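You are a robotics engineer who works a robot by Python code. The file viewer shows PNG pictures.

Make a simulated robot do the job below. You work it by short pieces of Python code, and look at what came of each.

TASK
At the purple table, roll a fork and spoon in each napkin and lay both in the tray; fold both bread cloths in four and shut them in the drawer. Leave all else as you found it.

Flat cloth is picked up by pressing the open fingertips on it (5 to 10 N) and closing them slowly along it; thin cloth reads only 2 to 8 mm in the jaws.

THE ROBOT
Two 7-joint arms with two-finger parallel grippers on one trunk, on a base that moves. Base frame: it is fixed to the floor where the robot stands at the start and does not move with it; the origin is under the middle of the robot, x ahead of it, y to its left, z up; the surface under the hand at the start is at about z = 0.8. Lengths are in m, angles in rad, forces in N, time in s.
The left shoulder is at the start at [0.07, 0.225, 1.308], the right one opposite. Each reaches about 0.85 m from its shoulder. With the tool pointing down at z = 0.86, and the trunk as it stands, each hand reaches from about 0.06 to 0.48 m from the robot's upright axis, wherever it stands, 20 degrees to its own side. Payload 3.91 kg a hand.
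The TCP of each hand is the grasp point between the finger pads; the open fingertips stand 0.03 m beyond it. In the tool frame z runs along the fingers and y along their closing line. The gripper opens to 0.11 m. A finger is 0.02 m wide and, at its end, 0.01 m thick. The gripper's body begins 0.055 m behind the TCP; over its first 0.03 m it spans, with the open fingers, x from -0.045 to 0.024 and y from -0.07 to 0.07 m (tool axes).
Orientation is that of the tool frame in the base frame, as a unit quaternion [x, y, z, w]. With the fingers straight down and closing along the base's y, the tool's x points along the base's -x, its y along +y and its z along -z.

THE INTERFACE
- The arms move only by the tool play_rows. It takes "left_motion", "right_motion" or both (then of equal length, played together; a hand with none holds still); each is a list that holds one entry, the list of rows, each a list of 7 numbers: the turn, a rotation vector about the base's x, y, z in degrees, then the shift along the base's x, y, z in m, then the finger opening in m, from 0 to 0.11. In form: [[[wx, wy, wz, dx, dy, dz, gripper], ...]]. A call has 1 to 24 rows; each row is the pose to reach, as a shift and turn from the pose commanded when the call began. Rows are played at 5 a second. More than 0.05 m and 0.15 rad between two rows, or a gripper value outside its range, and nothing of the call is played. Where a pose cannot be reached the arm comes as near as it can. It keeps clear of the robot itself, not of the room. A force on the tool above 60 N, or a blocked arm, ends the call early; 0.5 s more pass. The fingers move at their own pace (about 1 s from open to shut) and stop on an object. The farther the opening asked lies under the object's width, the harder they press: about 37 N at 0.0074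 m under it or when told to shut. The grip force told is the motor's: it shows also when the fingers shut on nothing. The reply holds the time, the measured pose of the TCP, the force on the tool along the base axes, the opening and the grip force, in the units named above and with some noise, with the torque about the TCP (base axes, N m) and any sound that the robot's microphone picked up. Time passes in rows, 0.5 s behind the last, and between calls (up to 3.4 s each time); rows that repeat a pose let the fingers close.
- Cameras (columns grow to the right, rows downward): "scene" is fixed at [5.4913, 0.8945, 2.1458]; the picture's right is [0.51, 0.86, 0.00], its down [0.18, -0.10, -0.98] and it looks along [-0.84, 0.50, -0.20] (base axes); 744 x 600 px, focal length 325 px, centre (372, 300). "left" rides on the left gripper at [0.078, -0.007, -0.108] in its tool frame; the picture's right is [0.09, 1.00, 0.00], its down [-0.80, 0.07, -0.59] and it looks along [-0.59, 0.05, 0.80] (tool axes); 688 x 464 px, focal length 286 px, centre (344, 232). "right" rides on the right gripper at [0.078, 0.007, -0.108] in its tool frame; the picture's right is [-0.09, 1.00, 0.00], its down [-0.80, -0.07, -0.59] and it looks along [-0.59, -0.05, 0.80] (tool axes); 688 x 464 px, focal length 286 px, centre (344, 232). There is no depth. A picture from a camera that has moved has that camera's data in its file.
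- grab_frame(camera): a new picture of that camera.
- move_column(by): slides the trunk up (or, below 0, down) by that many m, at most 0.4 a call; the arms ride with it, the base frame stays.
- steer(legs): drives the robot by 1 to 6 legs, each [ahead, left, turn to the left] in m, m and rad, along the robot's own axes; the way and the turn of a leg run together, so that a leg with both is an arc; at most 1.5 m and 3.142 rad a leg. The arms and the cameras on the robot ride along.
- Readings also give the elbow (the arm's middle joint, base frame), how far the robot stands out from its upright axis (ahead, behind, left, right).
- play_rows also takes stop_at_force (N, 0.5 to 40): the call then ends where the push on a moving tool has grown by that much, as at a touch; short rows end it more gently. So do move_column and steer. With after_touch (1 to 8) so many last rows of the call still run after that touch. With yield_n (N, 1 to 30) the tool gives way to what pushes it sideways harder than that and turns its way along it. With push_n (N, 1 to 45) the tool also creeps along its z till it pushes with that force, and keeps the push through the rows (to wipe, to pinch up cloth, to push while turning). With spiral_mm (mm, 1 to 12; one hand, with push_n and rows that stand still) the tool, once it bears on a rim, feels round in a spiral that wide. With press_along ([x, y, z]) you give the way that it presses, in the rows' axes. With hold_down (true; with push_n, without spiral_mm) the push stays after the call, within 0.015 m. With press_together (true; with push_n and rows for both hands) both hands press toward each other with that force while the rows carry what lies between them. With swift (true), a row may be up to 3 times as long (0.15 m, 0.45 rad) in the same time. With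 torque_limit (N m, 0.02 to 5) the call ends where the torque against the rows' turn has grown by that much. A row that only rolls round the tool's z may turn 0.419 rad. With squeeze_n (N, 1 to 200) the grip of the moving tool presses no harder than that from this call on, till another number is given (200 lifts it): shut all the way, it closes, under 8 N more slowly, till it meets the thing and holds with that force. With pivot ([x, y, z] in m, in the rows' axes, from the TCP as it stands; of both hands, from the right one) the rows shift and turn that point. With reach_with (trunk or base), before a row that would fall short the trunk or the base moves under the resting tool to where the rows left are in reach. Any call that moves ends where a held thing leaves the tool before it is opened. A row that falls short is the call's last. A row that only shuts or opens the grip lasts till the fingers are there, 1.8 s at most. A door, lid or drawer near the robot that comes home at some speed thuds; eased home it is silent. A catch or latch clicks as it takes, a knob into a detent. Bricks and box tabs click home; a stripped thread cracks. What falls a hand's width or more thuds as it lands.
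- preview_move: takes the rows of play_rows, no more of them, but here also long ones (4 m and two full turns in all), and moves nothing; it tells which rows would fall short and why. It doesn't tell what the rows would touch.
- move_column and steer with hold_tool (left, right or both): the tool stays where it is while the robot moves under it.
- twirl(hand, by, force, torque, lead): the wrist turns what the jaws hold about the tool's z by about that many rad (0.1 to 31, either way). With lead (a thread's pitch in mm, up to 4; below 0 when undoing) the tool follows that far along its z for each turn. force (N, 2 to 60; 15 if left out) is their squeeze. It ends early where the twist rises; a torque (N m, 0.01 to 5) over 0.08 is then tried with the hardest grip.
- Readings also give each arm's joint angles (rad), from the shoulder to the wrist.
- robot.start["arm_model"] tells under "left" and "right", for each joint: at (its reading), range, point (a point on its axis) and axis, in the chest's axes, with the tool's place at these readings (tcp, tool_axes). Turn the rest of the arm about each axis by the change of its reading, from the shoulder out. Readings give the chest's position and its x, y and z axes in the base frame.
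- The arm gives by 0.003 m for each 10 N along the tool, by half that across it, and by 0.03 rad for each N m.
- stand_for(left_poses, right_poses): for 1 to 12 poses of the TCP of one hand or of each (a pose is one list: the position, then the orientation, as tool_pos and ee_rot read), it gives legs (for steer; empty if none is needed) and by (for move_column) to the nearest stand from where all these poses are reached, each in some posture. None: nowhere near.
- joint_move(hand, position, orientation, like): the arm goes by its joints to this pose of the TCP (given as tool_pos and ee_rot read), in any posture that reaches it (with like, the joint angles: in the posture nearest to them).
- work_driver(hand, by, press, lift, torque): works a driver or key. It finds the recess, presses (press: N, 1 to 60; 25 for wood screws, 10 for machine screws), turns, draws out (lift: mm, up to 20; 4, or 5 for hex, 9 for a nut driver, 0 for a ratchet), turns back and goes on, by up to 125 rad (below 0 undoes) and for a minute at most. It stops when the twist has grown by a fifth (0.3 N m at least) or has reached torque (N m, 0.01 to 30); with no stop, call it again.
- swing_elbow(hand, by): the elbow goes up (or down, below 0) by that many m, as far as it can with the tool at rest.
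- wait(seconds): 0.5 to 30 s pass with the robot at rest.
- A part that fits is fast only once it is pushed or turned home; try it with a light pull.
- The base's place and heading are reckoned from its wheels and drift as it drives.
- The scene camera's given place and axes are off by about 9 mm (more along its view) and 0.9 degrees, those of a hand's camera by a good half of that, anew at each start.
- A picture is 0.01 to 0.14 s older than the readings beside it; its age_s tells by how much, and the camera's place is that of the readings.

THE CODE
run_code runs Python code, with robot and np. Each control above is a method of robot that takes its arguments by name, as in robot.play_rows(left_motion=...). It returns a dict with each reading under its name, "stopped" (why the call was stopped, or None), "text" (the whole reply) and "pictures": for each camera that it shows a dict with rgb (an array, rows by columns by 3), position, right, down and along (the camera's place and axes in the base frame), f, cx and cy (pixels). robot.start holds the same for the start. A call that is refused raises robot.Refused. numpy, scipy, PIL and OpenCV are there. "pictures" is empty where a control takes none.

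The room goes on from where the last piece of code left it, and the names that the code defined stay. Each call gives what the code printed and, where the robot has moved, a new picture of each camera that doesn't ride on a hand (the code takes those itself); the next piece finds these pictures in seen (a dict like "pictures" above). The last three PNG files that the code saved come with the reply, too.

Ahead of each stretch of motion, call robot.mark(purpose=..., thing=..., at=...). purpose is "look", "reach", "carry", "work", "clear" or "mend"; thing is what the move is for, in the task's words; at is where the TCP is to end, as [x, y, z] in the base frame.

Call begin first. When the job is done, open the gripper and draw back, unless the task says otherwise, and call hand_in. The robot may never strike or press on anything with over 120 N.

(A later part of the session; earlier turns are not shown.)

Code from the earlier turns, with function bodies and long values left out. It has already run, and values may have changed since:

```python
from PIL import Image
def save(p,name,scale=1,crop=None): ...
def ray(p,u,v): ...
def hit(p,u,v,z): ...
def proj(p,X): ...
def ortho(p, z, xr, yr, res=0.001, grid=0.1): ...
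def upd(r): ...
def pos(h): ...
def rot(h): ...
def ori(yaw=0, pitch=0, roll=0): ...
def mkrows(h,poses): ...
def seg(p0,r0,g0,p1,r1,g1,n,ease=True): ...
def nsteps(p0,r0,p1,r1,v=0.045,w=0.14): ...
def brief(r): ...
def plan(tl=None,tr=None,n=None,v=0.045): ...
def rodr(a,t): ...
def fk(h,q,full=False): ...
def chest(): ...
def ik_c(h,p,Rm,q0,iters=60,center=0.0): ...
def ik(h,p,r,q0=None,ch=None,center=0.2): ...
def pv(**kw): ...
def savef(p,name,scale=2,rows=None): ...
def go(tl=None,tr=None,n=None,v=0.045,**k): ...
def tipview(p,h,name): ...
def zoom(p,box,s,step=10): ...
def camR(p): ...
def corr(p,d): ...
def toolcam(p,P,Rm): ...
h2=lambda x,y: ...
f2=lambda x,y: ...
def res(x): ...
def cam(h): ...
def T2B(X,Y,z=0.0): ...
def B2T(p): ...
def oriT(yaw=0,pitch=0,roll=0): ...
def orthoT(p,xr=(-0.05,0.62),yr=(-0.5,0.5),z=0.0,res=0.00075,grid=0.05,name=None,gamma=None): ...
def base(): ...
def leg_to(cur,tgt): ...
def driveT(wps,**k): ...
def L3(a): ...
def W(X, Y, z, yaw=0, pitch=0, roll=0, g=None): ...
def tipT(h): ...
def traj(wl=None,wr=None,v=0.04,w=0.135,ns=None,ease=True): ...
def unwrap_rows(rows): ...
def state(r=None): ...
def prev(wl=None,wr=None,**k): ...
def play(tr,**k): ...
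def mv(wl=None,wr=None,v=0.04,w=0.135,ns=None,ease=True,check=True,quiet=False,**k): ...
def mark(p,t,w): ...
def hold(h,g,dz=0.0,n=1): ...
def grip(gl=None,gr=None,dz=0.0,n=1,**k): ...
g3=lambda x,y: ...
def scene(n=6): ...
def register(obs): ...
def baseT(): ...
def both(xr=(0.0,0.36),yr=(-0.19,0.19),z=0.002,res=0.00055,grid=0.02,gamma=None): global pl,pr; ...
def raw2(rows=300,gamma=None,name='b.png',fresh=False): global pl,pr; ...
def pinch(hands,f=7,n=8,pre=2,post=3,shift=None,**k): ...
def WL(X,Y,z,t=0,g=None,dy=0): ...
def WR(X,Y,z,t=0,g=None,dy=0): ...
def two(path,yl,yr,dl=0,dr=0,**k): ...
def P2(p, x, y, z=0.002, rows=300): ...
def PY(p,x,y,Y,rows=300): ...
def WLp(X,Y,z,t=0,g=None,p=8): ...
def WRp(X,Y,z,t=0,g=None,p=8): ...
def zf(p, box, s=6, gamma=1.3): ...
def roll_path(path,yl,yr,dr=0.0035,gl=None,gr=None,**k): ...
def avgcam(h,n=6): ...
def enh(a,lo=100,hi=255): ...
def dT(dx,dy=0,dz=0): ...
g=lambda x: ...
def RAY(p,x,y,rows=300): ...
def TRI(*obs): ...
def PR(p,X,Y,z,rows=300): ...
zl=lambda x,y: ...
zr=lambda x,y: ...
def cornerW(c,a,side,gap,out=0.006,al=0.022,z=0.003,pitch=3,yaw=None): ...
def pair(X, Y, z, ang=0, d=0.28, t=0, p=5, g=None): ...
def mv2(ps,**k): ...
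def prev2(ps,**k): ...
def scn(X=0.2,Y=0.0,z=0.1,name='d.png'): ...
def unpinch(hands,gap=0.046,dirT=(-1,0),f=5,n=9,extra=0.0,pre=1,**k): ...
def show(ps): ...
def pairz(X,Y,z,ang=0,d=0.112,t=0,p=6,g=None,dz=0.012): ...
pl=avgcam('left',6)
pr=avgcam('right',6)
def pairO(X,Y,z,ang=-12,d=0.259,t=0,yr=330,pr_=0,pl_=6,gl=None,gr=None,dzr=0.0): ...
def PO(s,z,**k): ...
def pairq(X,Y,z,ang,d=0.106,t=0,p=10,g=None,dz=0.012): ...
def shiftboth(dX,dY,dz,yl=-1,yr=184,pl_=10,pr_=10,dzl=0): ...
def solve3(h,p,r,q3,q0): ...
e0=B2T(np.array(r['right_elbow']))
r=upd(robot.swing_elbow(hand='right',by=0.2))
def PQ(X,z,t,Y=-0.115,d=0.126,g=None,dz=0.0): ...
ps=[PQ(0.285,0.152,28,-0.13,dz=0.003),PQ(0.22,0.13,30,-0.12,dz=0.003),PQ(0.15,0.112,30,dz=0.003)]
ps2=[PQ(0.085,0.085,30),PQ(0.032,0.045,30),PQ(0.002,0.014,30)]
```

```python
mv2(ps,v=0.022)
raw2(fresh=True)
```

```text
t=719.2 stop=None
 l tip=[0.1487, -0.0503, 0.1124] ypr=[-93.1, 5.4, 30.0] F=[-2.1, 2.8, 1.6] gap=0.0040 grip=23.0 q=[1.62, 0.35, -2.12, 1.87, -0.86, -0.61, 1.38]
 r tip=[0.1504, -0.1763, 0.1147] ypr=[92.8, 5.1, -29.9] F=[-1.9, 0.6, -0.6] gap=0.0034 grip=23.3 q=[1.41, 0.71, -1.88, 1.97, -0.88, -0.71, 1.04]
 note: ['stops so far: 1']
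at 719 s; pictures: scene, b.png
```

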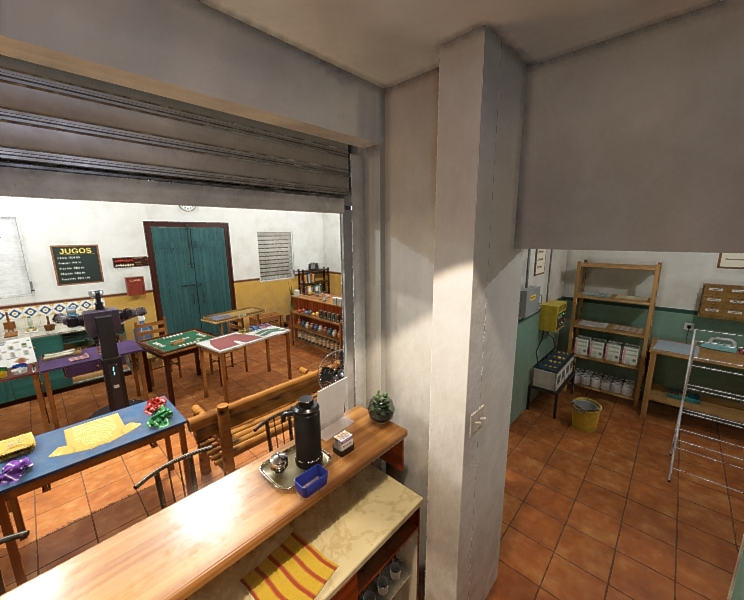

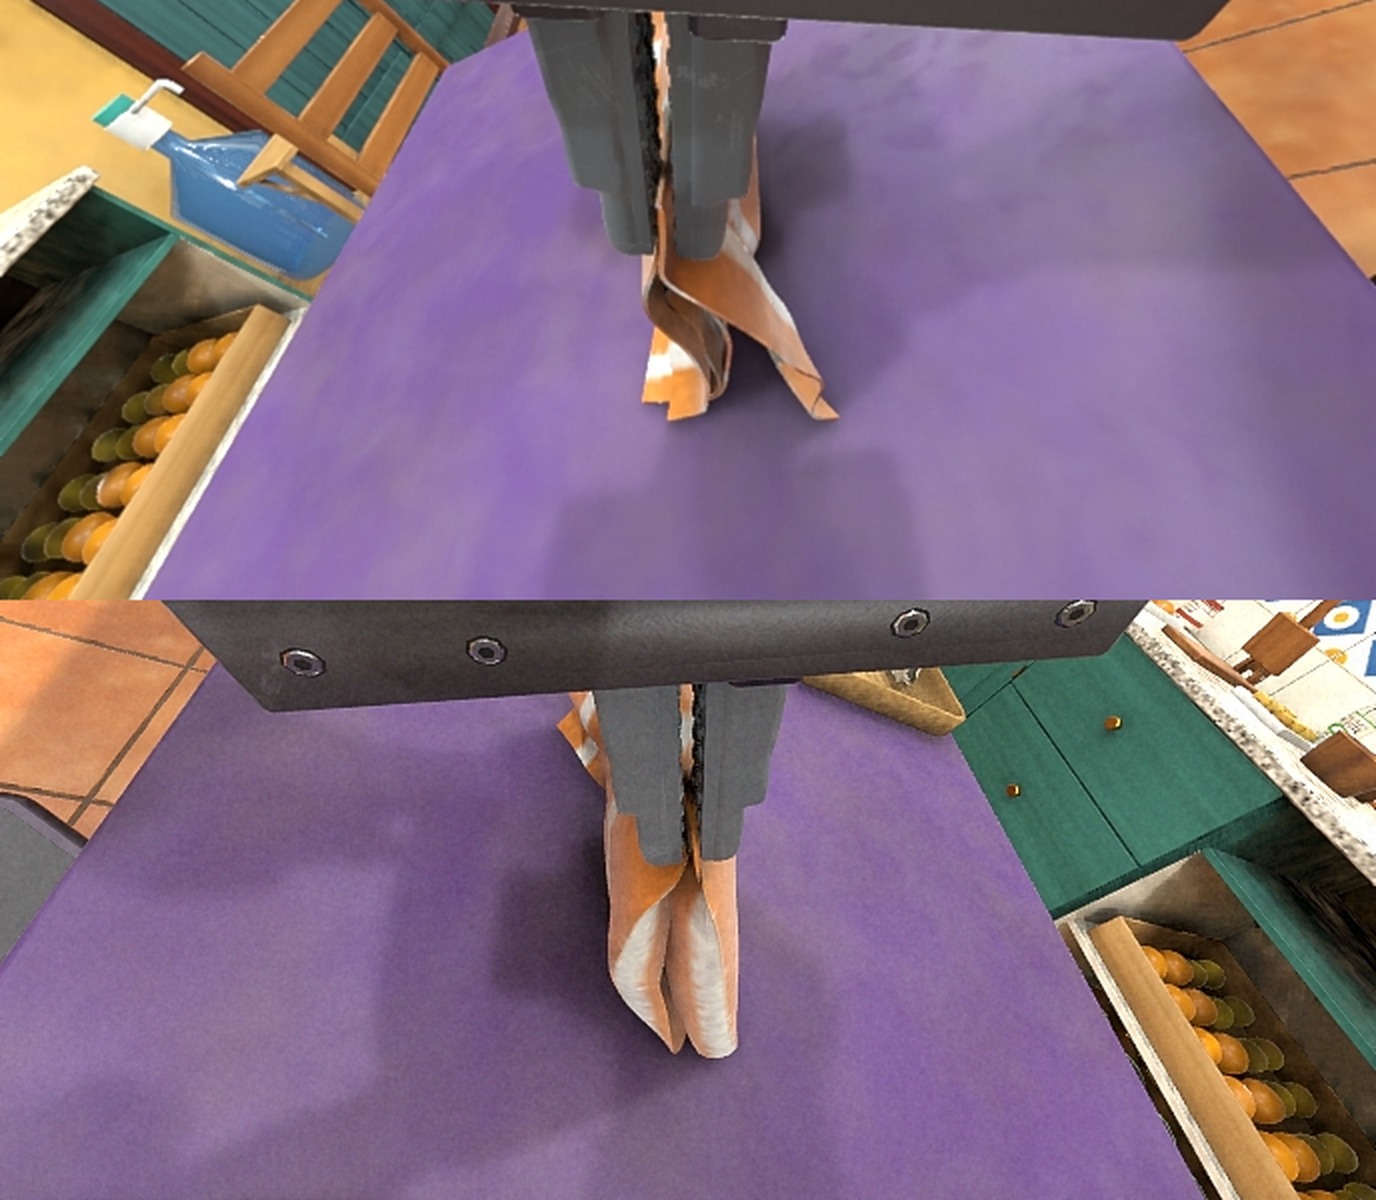

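```python
print(TRI((pl,838,418),(pr,558,726)),P2(pl,838,418,0.002),P2(pl,815,418,0.002),P2(pl,668,418,0.002),P2(pl,643,402,0.002))
Image.fromarray(np.hstack([zf(avgcam('left',5),(620,200,880,440),6,1.0),zf(avgcam('right',5),(520,60,680,300),6,1.0)])).save('c.png')
```

```text
(array([ 1.452e-01, -3.900e-02,  1.000e-04]), array([0.0009, 0.0009])) [ 0.1455 -0.0384  0.002 ] [ 0.1537 -0.0391  0.002 ] [ 0.2149 -0.0437  0.002 ] [ 0.2281 -0.051   0.002 ]
at 719 s; pictures: c.png
```

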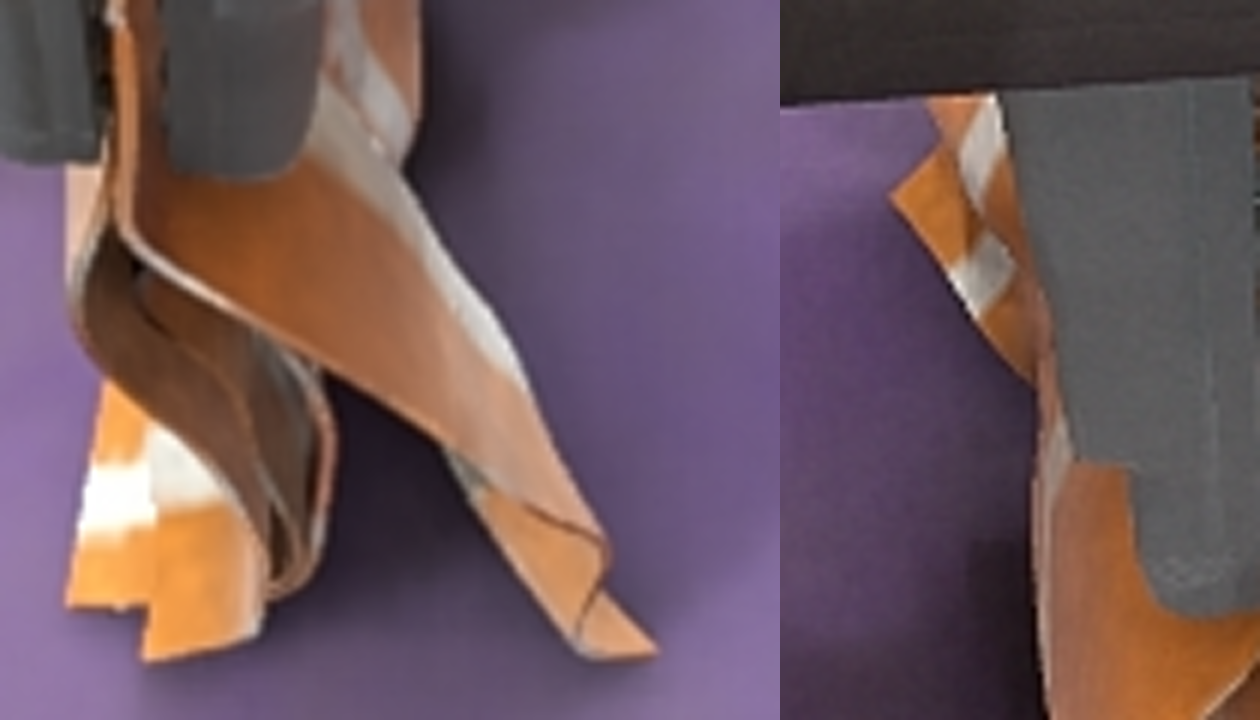

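```python
ps=[PQ(0.21,0.148,48,dz=-0.004),PQ(0.165,0.126,48),PQ(0.115,0.106,46,dz=0.002)]
ps2=[PQ(0.07,0.078,40),PQ(0.03,0.045,33),PQ(0.002,0.014,30)]
show(ps); show(ps+ps2)
mark('mend','orange bread cloth',ps[-1][0])
mv2(ps[:1],v=0.025,quiet=True)
raw2(fresh=True)
```

```text
every row is in reach
every row is in reach
at 721 s; pictures: scene, b.png
```

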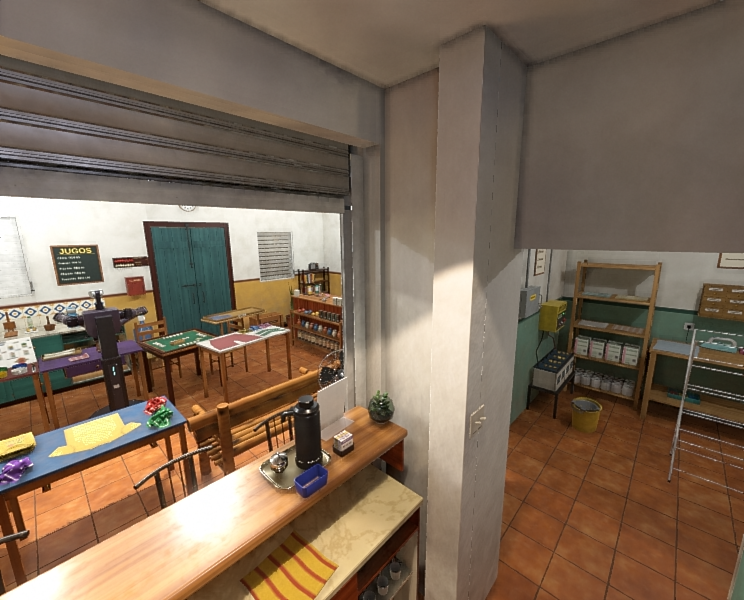

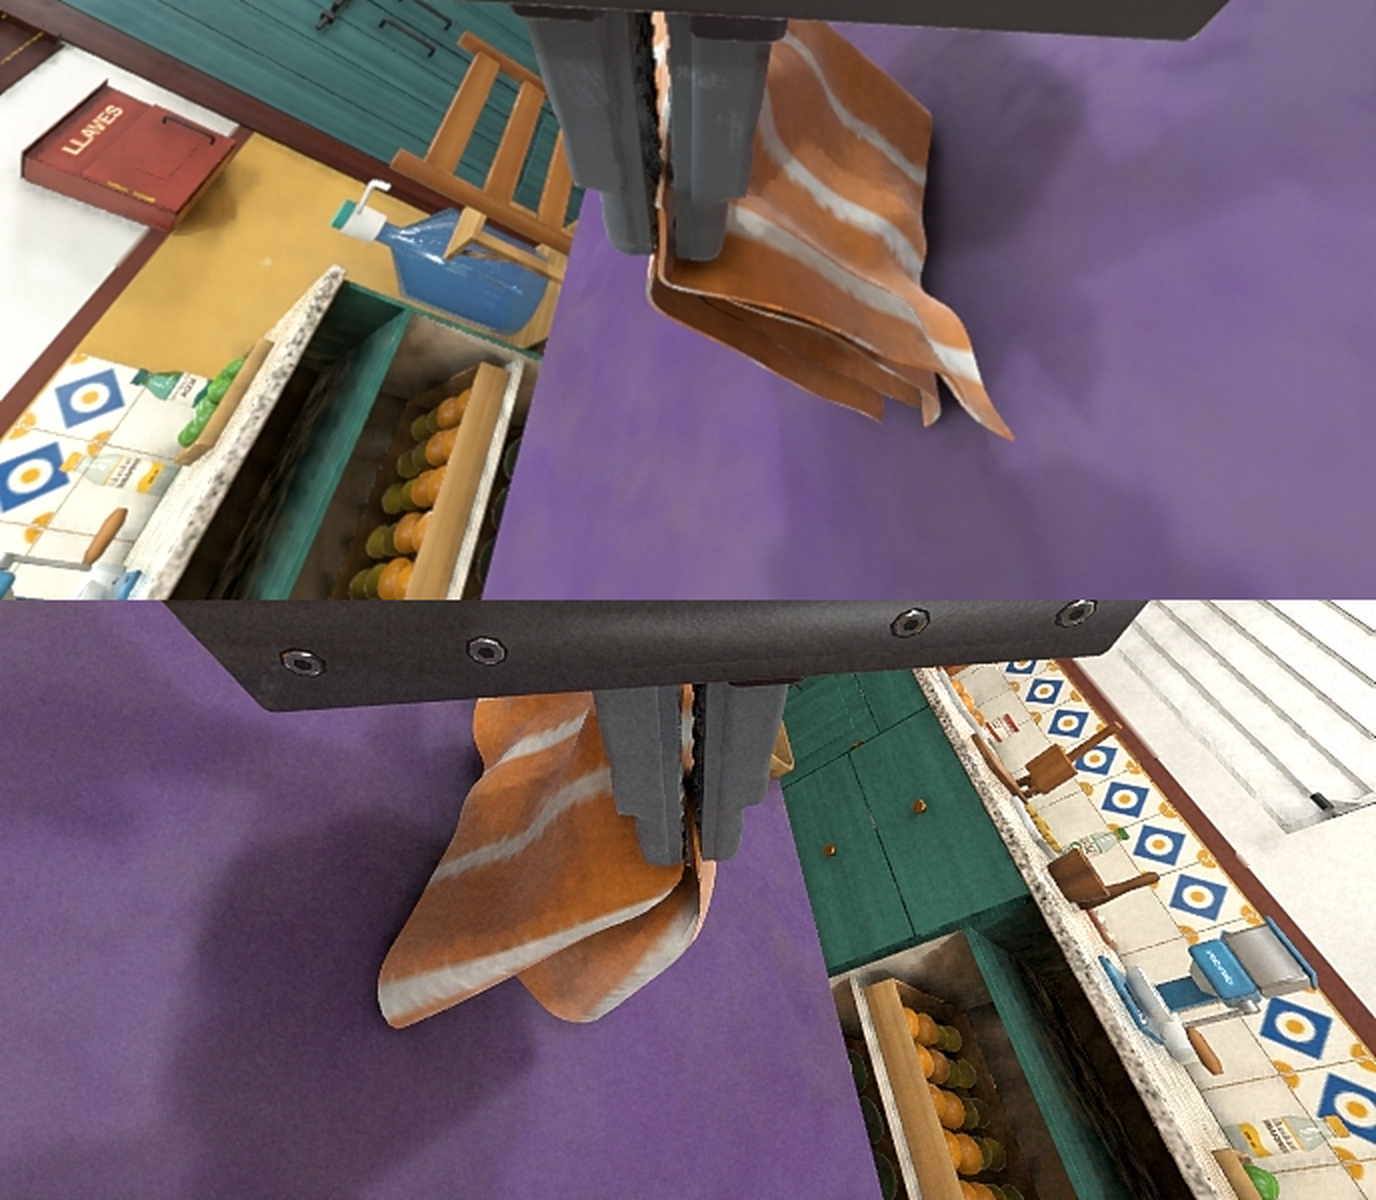

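```python
print(P2(pl,1013,438,0.015),P2(pl,935,425,0.02),P2(pr,395,1025,0.02))
def PT(X,zl,zr,t,d=0.126,Y=-0.115):
    dh=np.sqrt(d*d-(zl-zr)**2); a=np.degrees(np.arctan2(zl-zr,dh))
    return [WLp(X,Y+dh/2,zl,t,None,6-a*0.5),WRp(X,Y-dh/2,zr,t,None,6+a*0.7)]
ps=[PT(0.215,0.152,0.132,48),PT(0.17,0.147,0.108,48),PT(0.125,0.128,0.086,46)]
show(ps); mv2(ps,v=0.018,quiet=True)
raw2(fresh=True)
```

```text
[ 0.1954 -0.0333  0.015 ] [ 0.2176 -0.0394  0.02  ] [ 0.1962 -0.1992  0.02  ]
every row is in reach
at 724 s; pictures: scene, b.png
```

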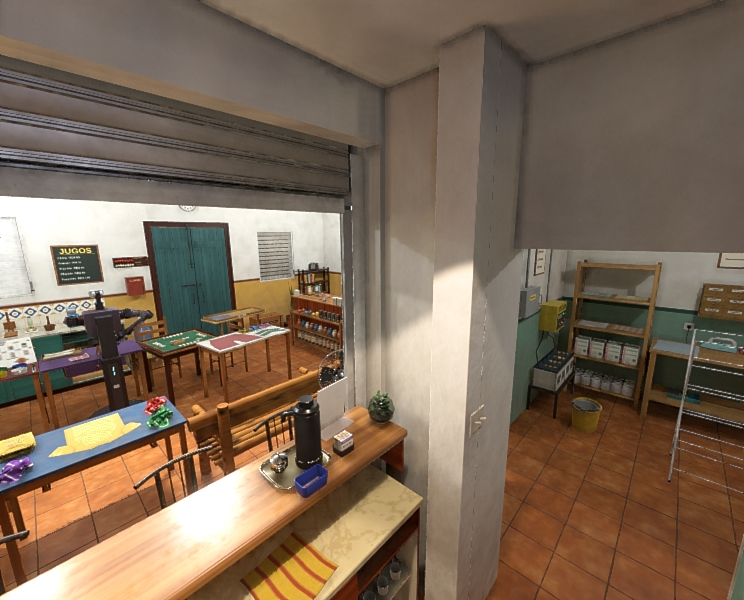

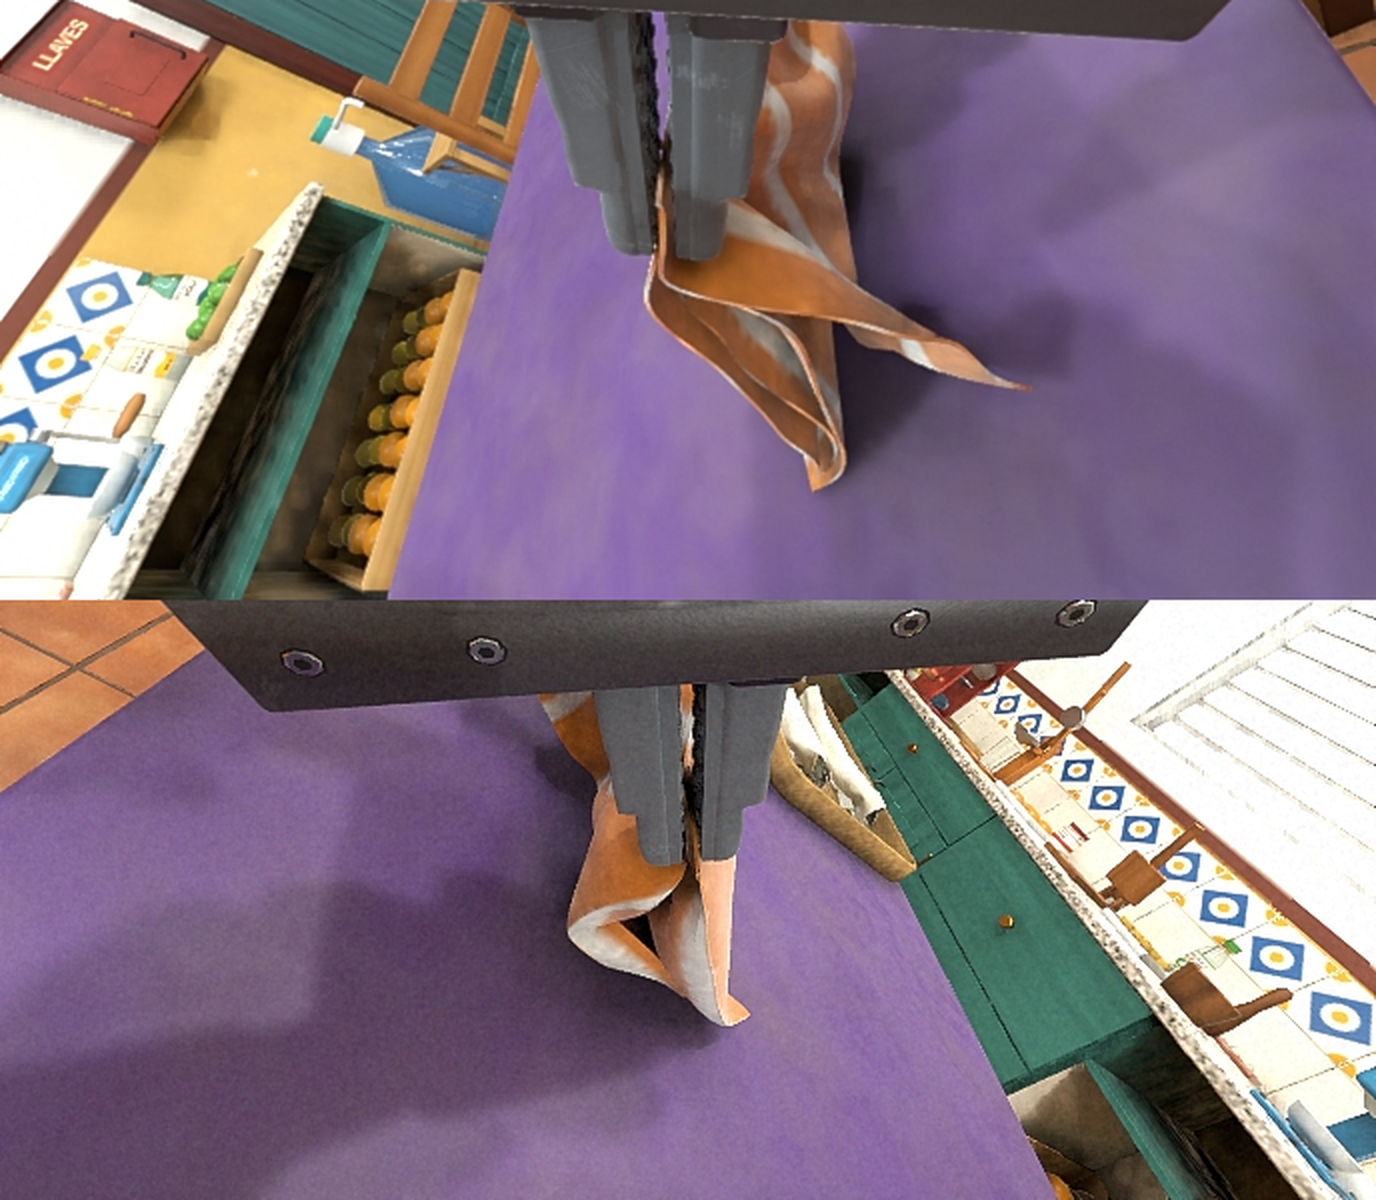

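```python
def PF(X,zl,zr,t,pl_,pr_,d=0.132,Y=-0.115):
    dh=np.sqrt(d*d-(zl-zr)**2)
    return [WLp(X,Y+dh/2,zl,t,None,pl_),WRp(X,Y-dh/2,zr,t,None,pr_)]
for a,b in ((-10,16),(-6,14),(-3,12)):
    ps=[PF(0.17,0.145,0.135,40,(a-2)/2,(b+16)/2,0.128),PF(0.26,0.155,0.16,30,a,b)]
    t_=prev2(ps)[1]; print(a,b,t_[:200])
    if 'every row' in t_: break
mark('mend','orange bread cloth',ps[-1][0])
mv2(ps,v=0.025)
raw2(fresh=True); scn(0.2,-0.1,0.1)
```

```text
-10 16 every row is in reach
t=725.8 stop=None
 l tip=[0.2602, -0.0506, 0.1566] ypr=[-84.8, -8.7, 30.8] F=[-2.2, 3.9, 0.7] gap=0.0040 grip=23.1 q=[1.61, 0.08, -1.97, 1.34, -1.22, -0.43, 1.32]
 r tip=[0.2604, -0.1806, 0.1596] ypr=[98.4, 14.0, -31.2] F=[-0.6, -1.5, -1.1] gap=0.0034 grip=23.0 q=[1.46, 0.74, -1.78, 1.69, -0.73, -0.33, 0.73]
 note: ['stops so far: 1']
at 728 s; pictures: scene, b.png, d.png
```

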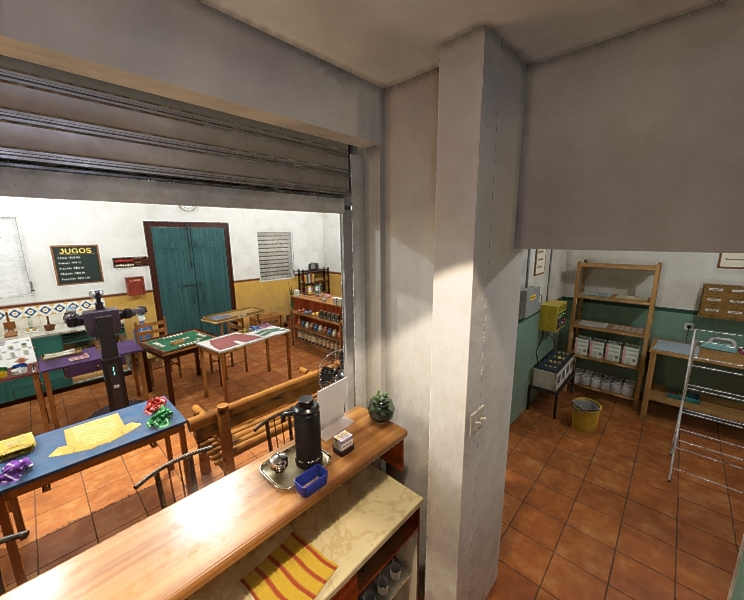

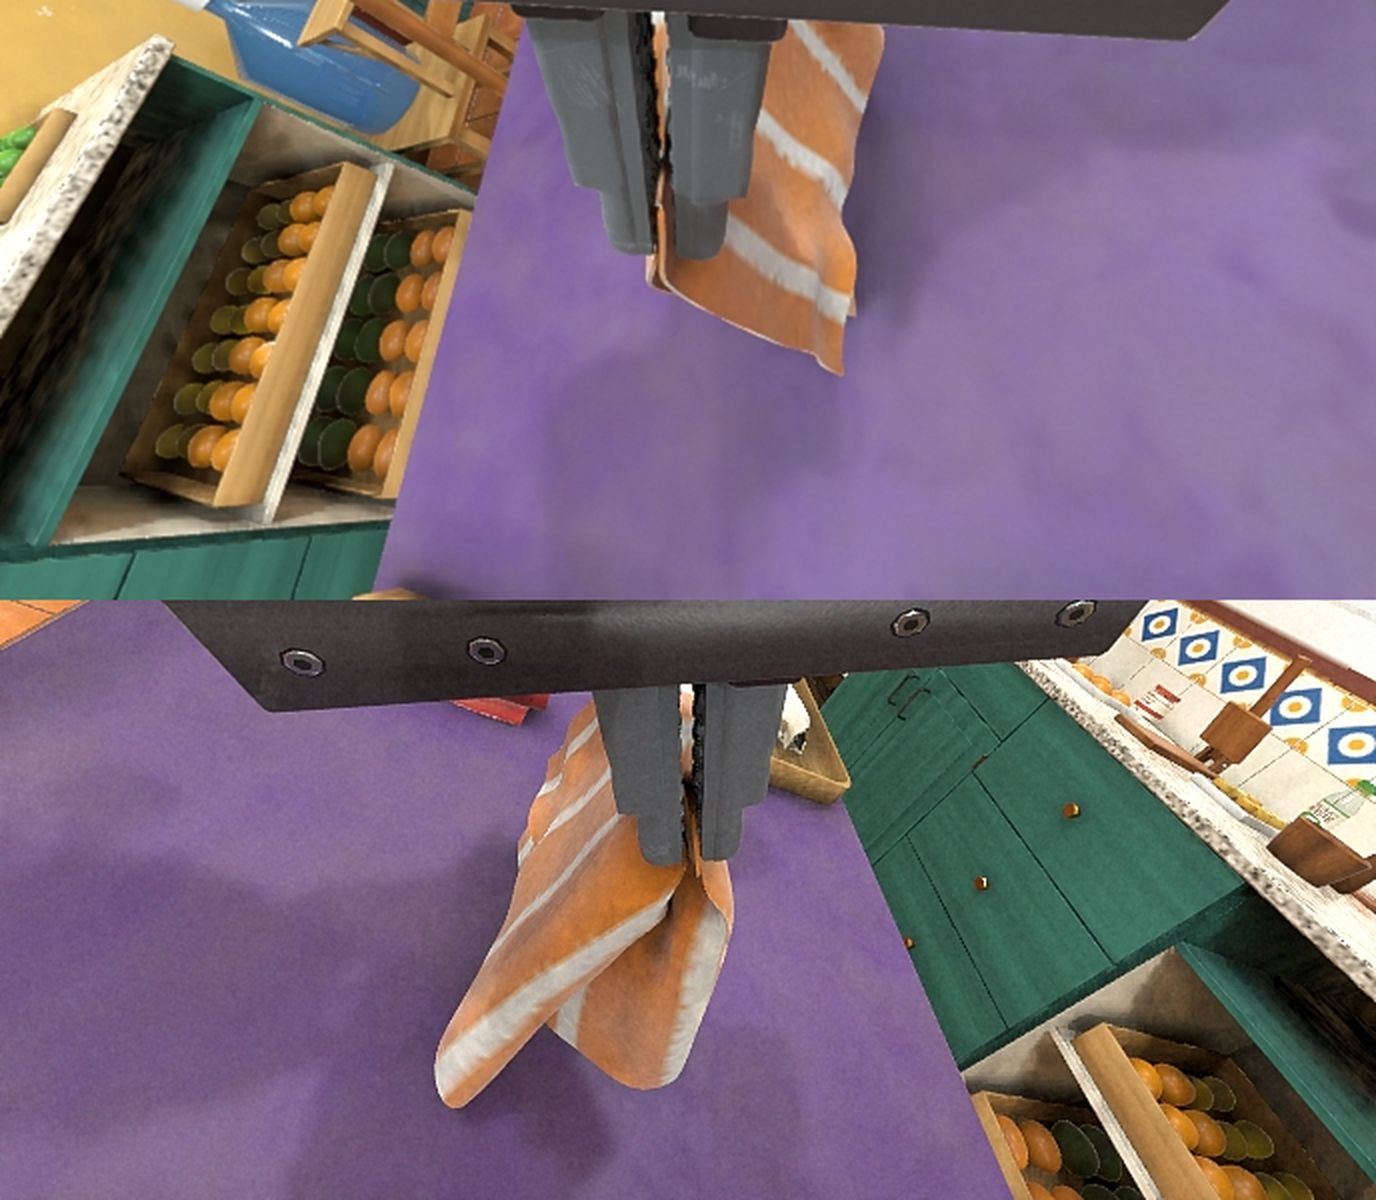

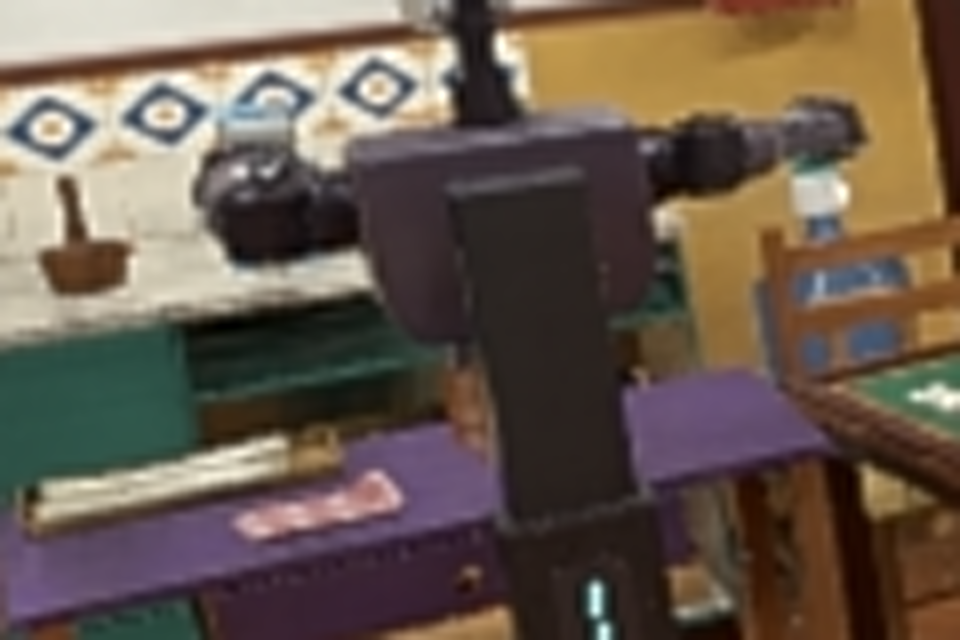

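```python
print(P2(pl,843,375,0.04),P2(pl,855,315,0.02),P2(pr,455,1105,0.025))
ps=[PF(0.24,0.138,0.143,34,-10,16),PF(0.19,0.124,0.128,36,-10,16),PF(0.13,0.105,0.108,36,-10,16)]
mark('carry','orange bread cloth',PF(0.002,0.014,0.014,30,-6,14)[0])
mv2(ps,v=0.024,quiet=True)
raw2(fresh=True)
```

```text
[ 0.256  -0.0276  0.04  ] [ 0.2563 -0.0531  0.02  ] [ 0.238  -0.2036  0.025 ]
at 730 s; pictures: scene, b.png
```

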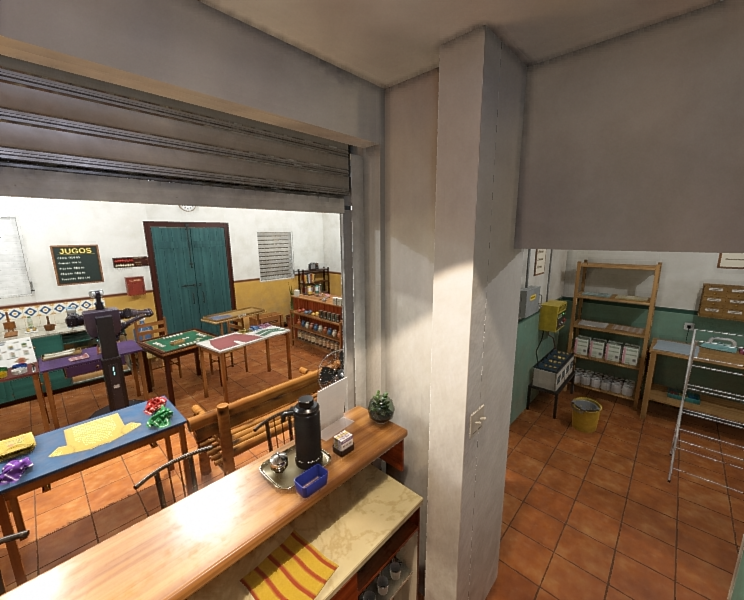

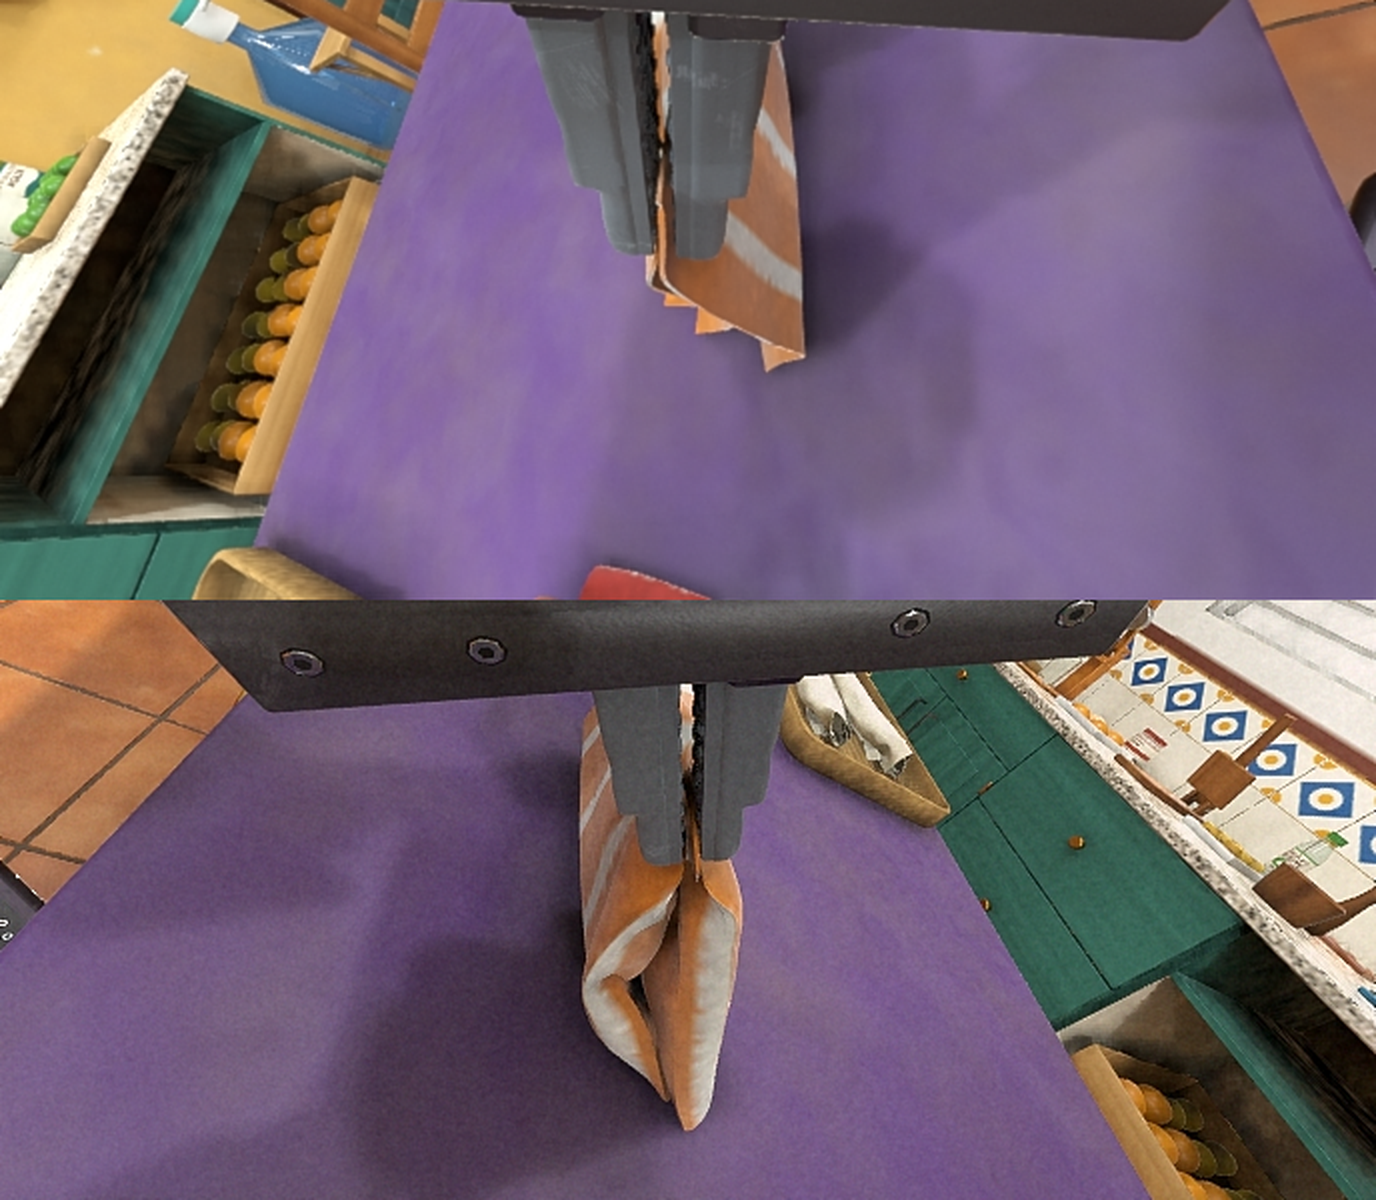

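```python
ps=[PF(0.078,0.078,0.08,36,-9,16),PF(0.03,0.042,0.043,35,-7,14),PF(0.002,0.014,0.014,33,-5,13)]
print(prev2(ps)[1][:200])
mv2(ps,v=0.018)
both(xr=(-0.08,0.22),yr=(-0.27,0.05),res=0.0005,z=0.004)
raw2()
```

```text
every row is in reach
t=732.2 stop=None
 l tip=[0.0021, -0.0478, 0.0142] ypr=[-87.0, -4.2, 33.9] F=[-2.3, 2.6, 3.6] gap=0.0040 grip=23.2 q=[1.31, -0.12, -2.32, 1.8, -1.34, -0.91, 2.17]
 r tip=[0.0035, -0.18, 0.0161] ypr=[97.1, 10.8, -34.3] F=[-3.3, -2.8, 2.9] gap=0.0032 grip=22.9 q=[0.94, 0.89, -2.17, 2.1, 0.34, -0.92, 0.06]
 note: ['stops so far: 1']
at 732 s; pictures: scene, a.png, b.png
```

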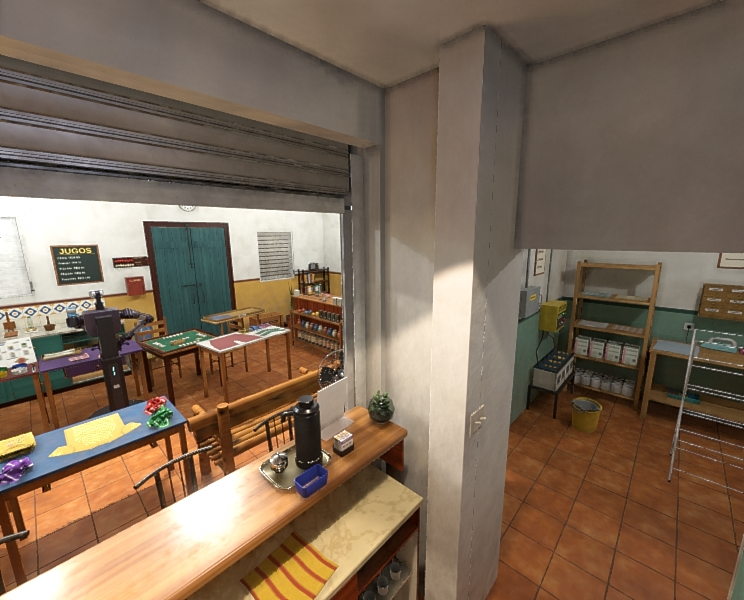

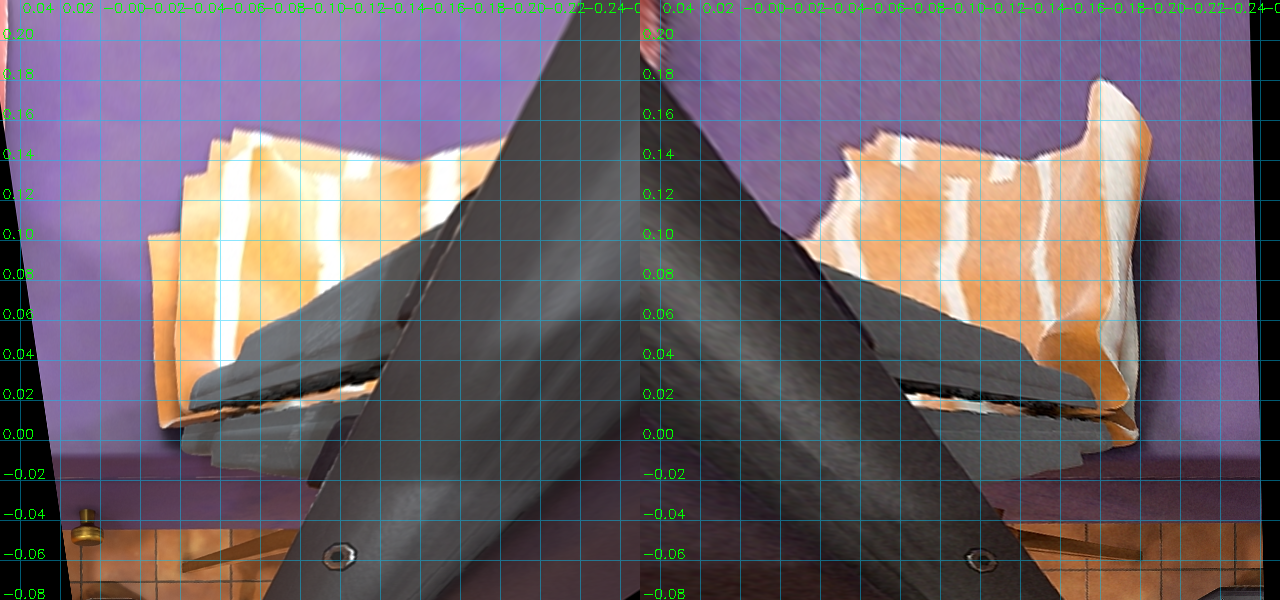

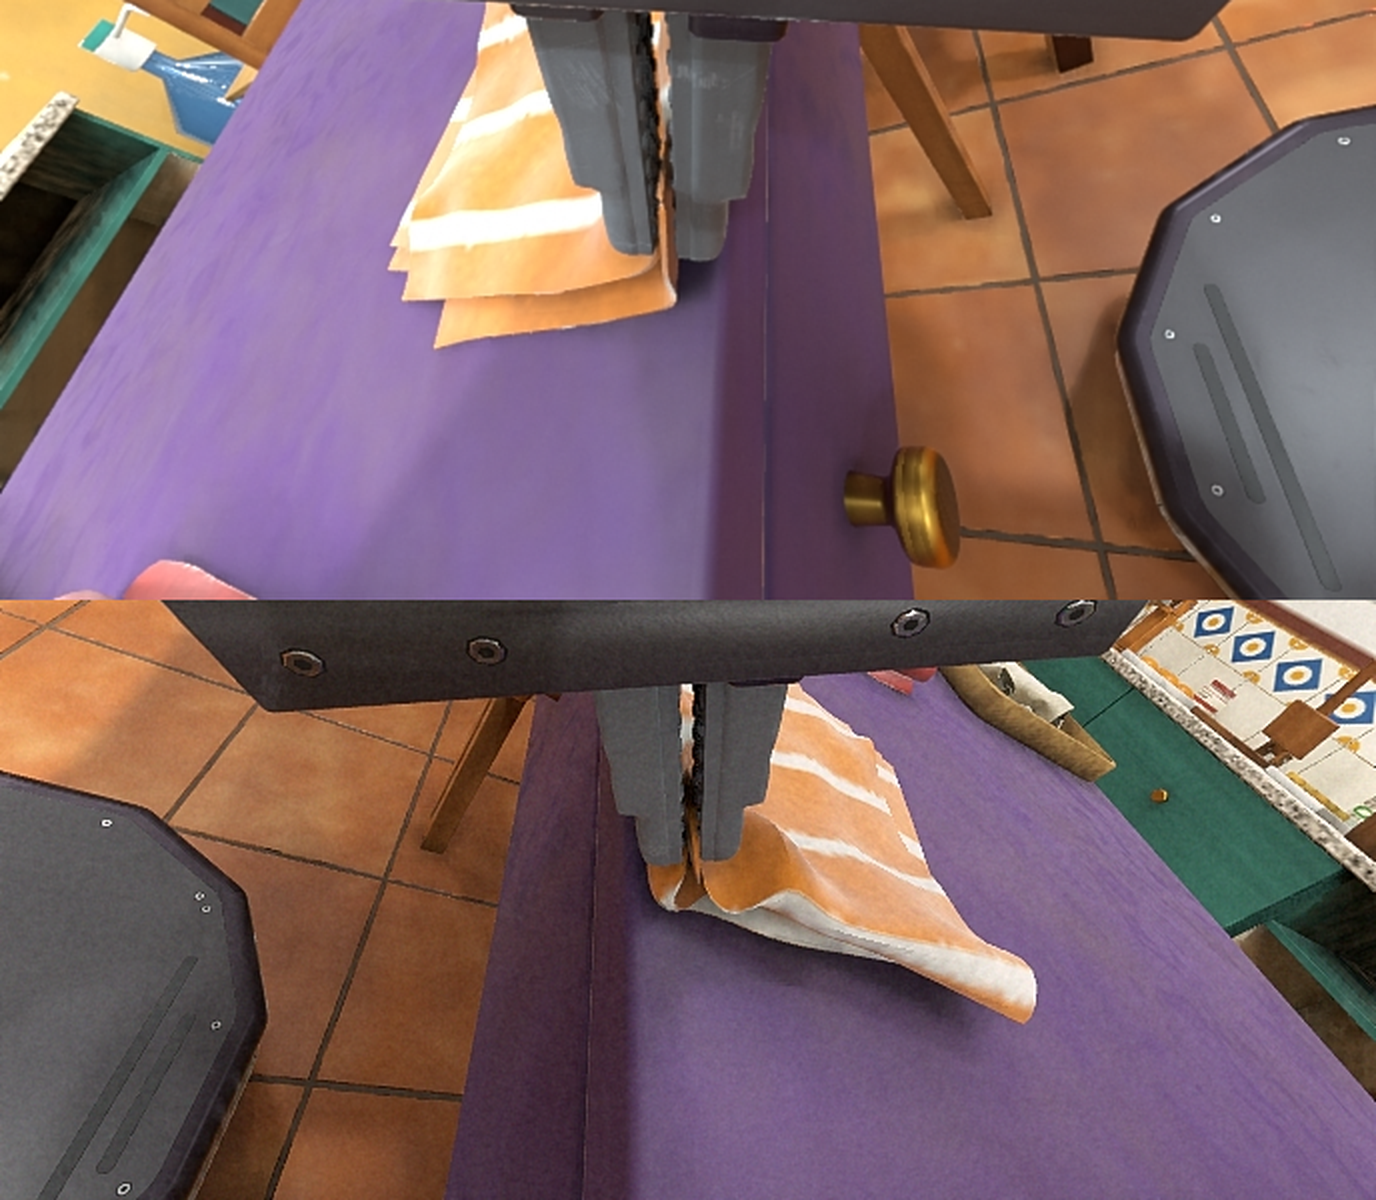

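```python
def PG(X,z,t,pl_,pr_,g,d=0.132,Y=-0.114): return [WLp(X,Y+d/2,z,t,g,pl_),WRp(X,Y-d/2,z,t,g,pr_)]
ps=[PG(-0.012,0.014,28,-2,12,0.036),PG(-0.045,0.018,18,3,9,0.036),PG(-0.055,0.06,12,6,8,0.036,0.14)]
print(prev2(ps)[1][:200])
mark('clear','orange bread cloth',ps[-1][0])
mv2(ps,v=0.012,ns=[5,3,3],ease=False)
both(xr=(-0.08,0.22),yr=(-0.27,0.05),res=0.0005,z=0.004)
raw2()
```

```text
every row is in reach
t=735.8 stop=None
 l tip=[-0.0553, -0.0418, 0.0581] ypr=[-91.5, 6.1, 11.3] F=[-0.8, 1.5, -0.4] gap=0.0346 grip=0.2 q=[1.51, 0.28, -2.21, 2.15, -0.95, -0.61, 1.73]
 r tip=[-0.0576, -0.1855, 0.0576] ypr=[91.8, 7.8, -11.5] F=[-1.8, 0.5, 0.5] gap=0.0344 grip=0.0 q=[0.88, 0.88, -1.62, 2.26, -1.08, -0.85, 1.09]
 note: ['stops so far: 1']
at 736 s; pictures: scene, a.png, b.png
```

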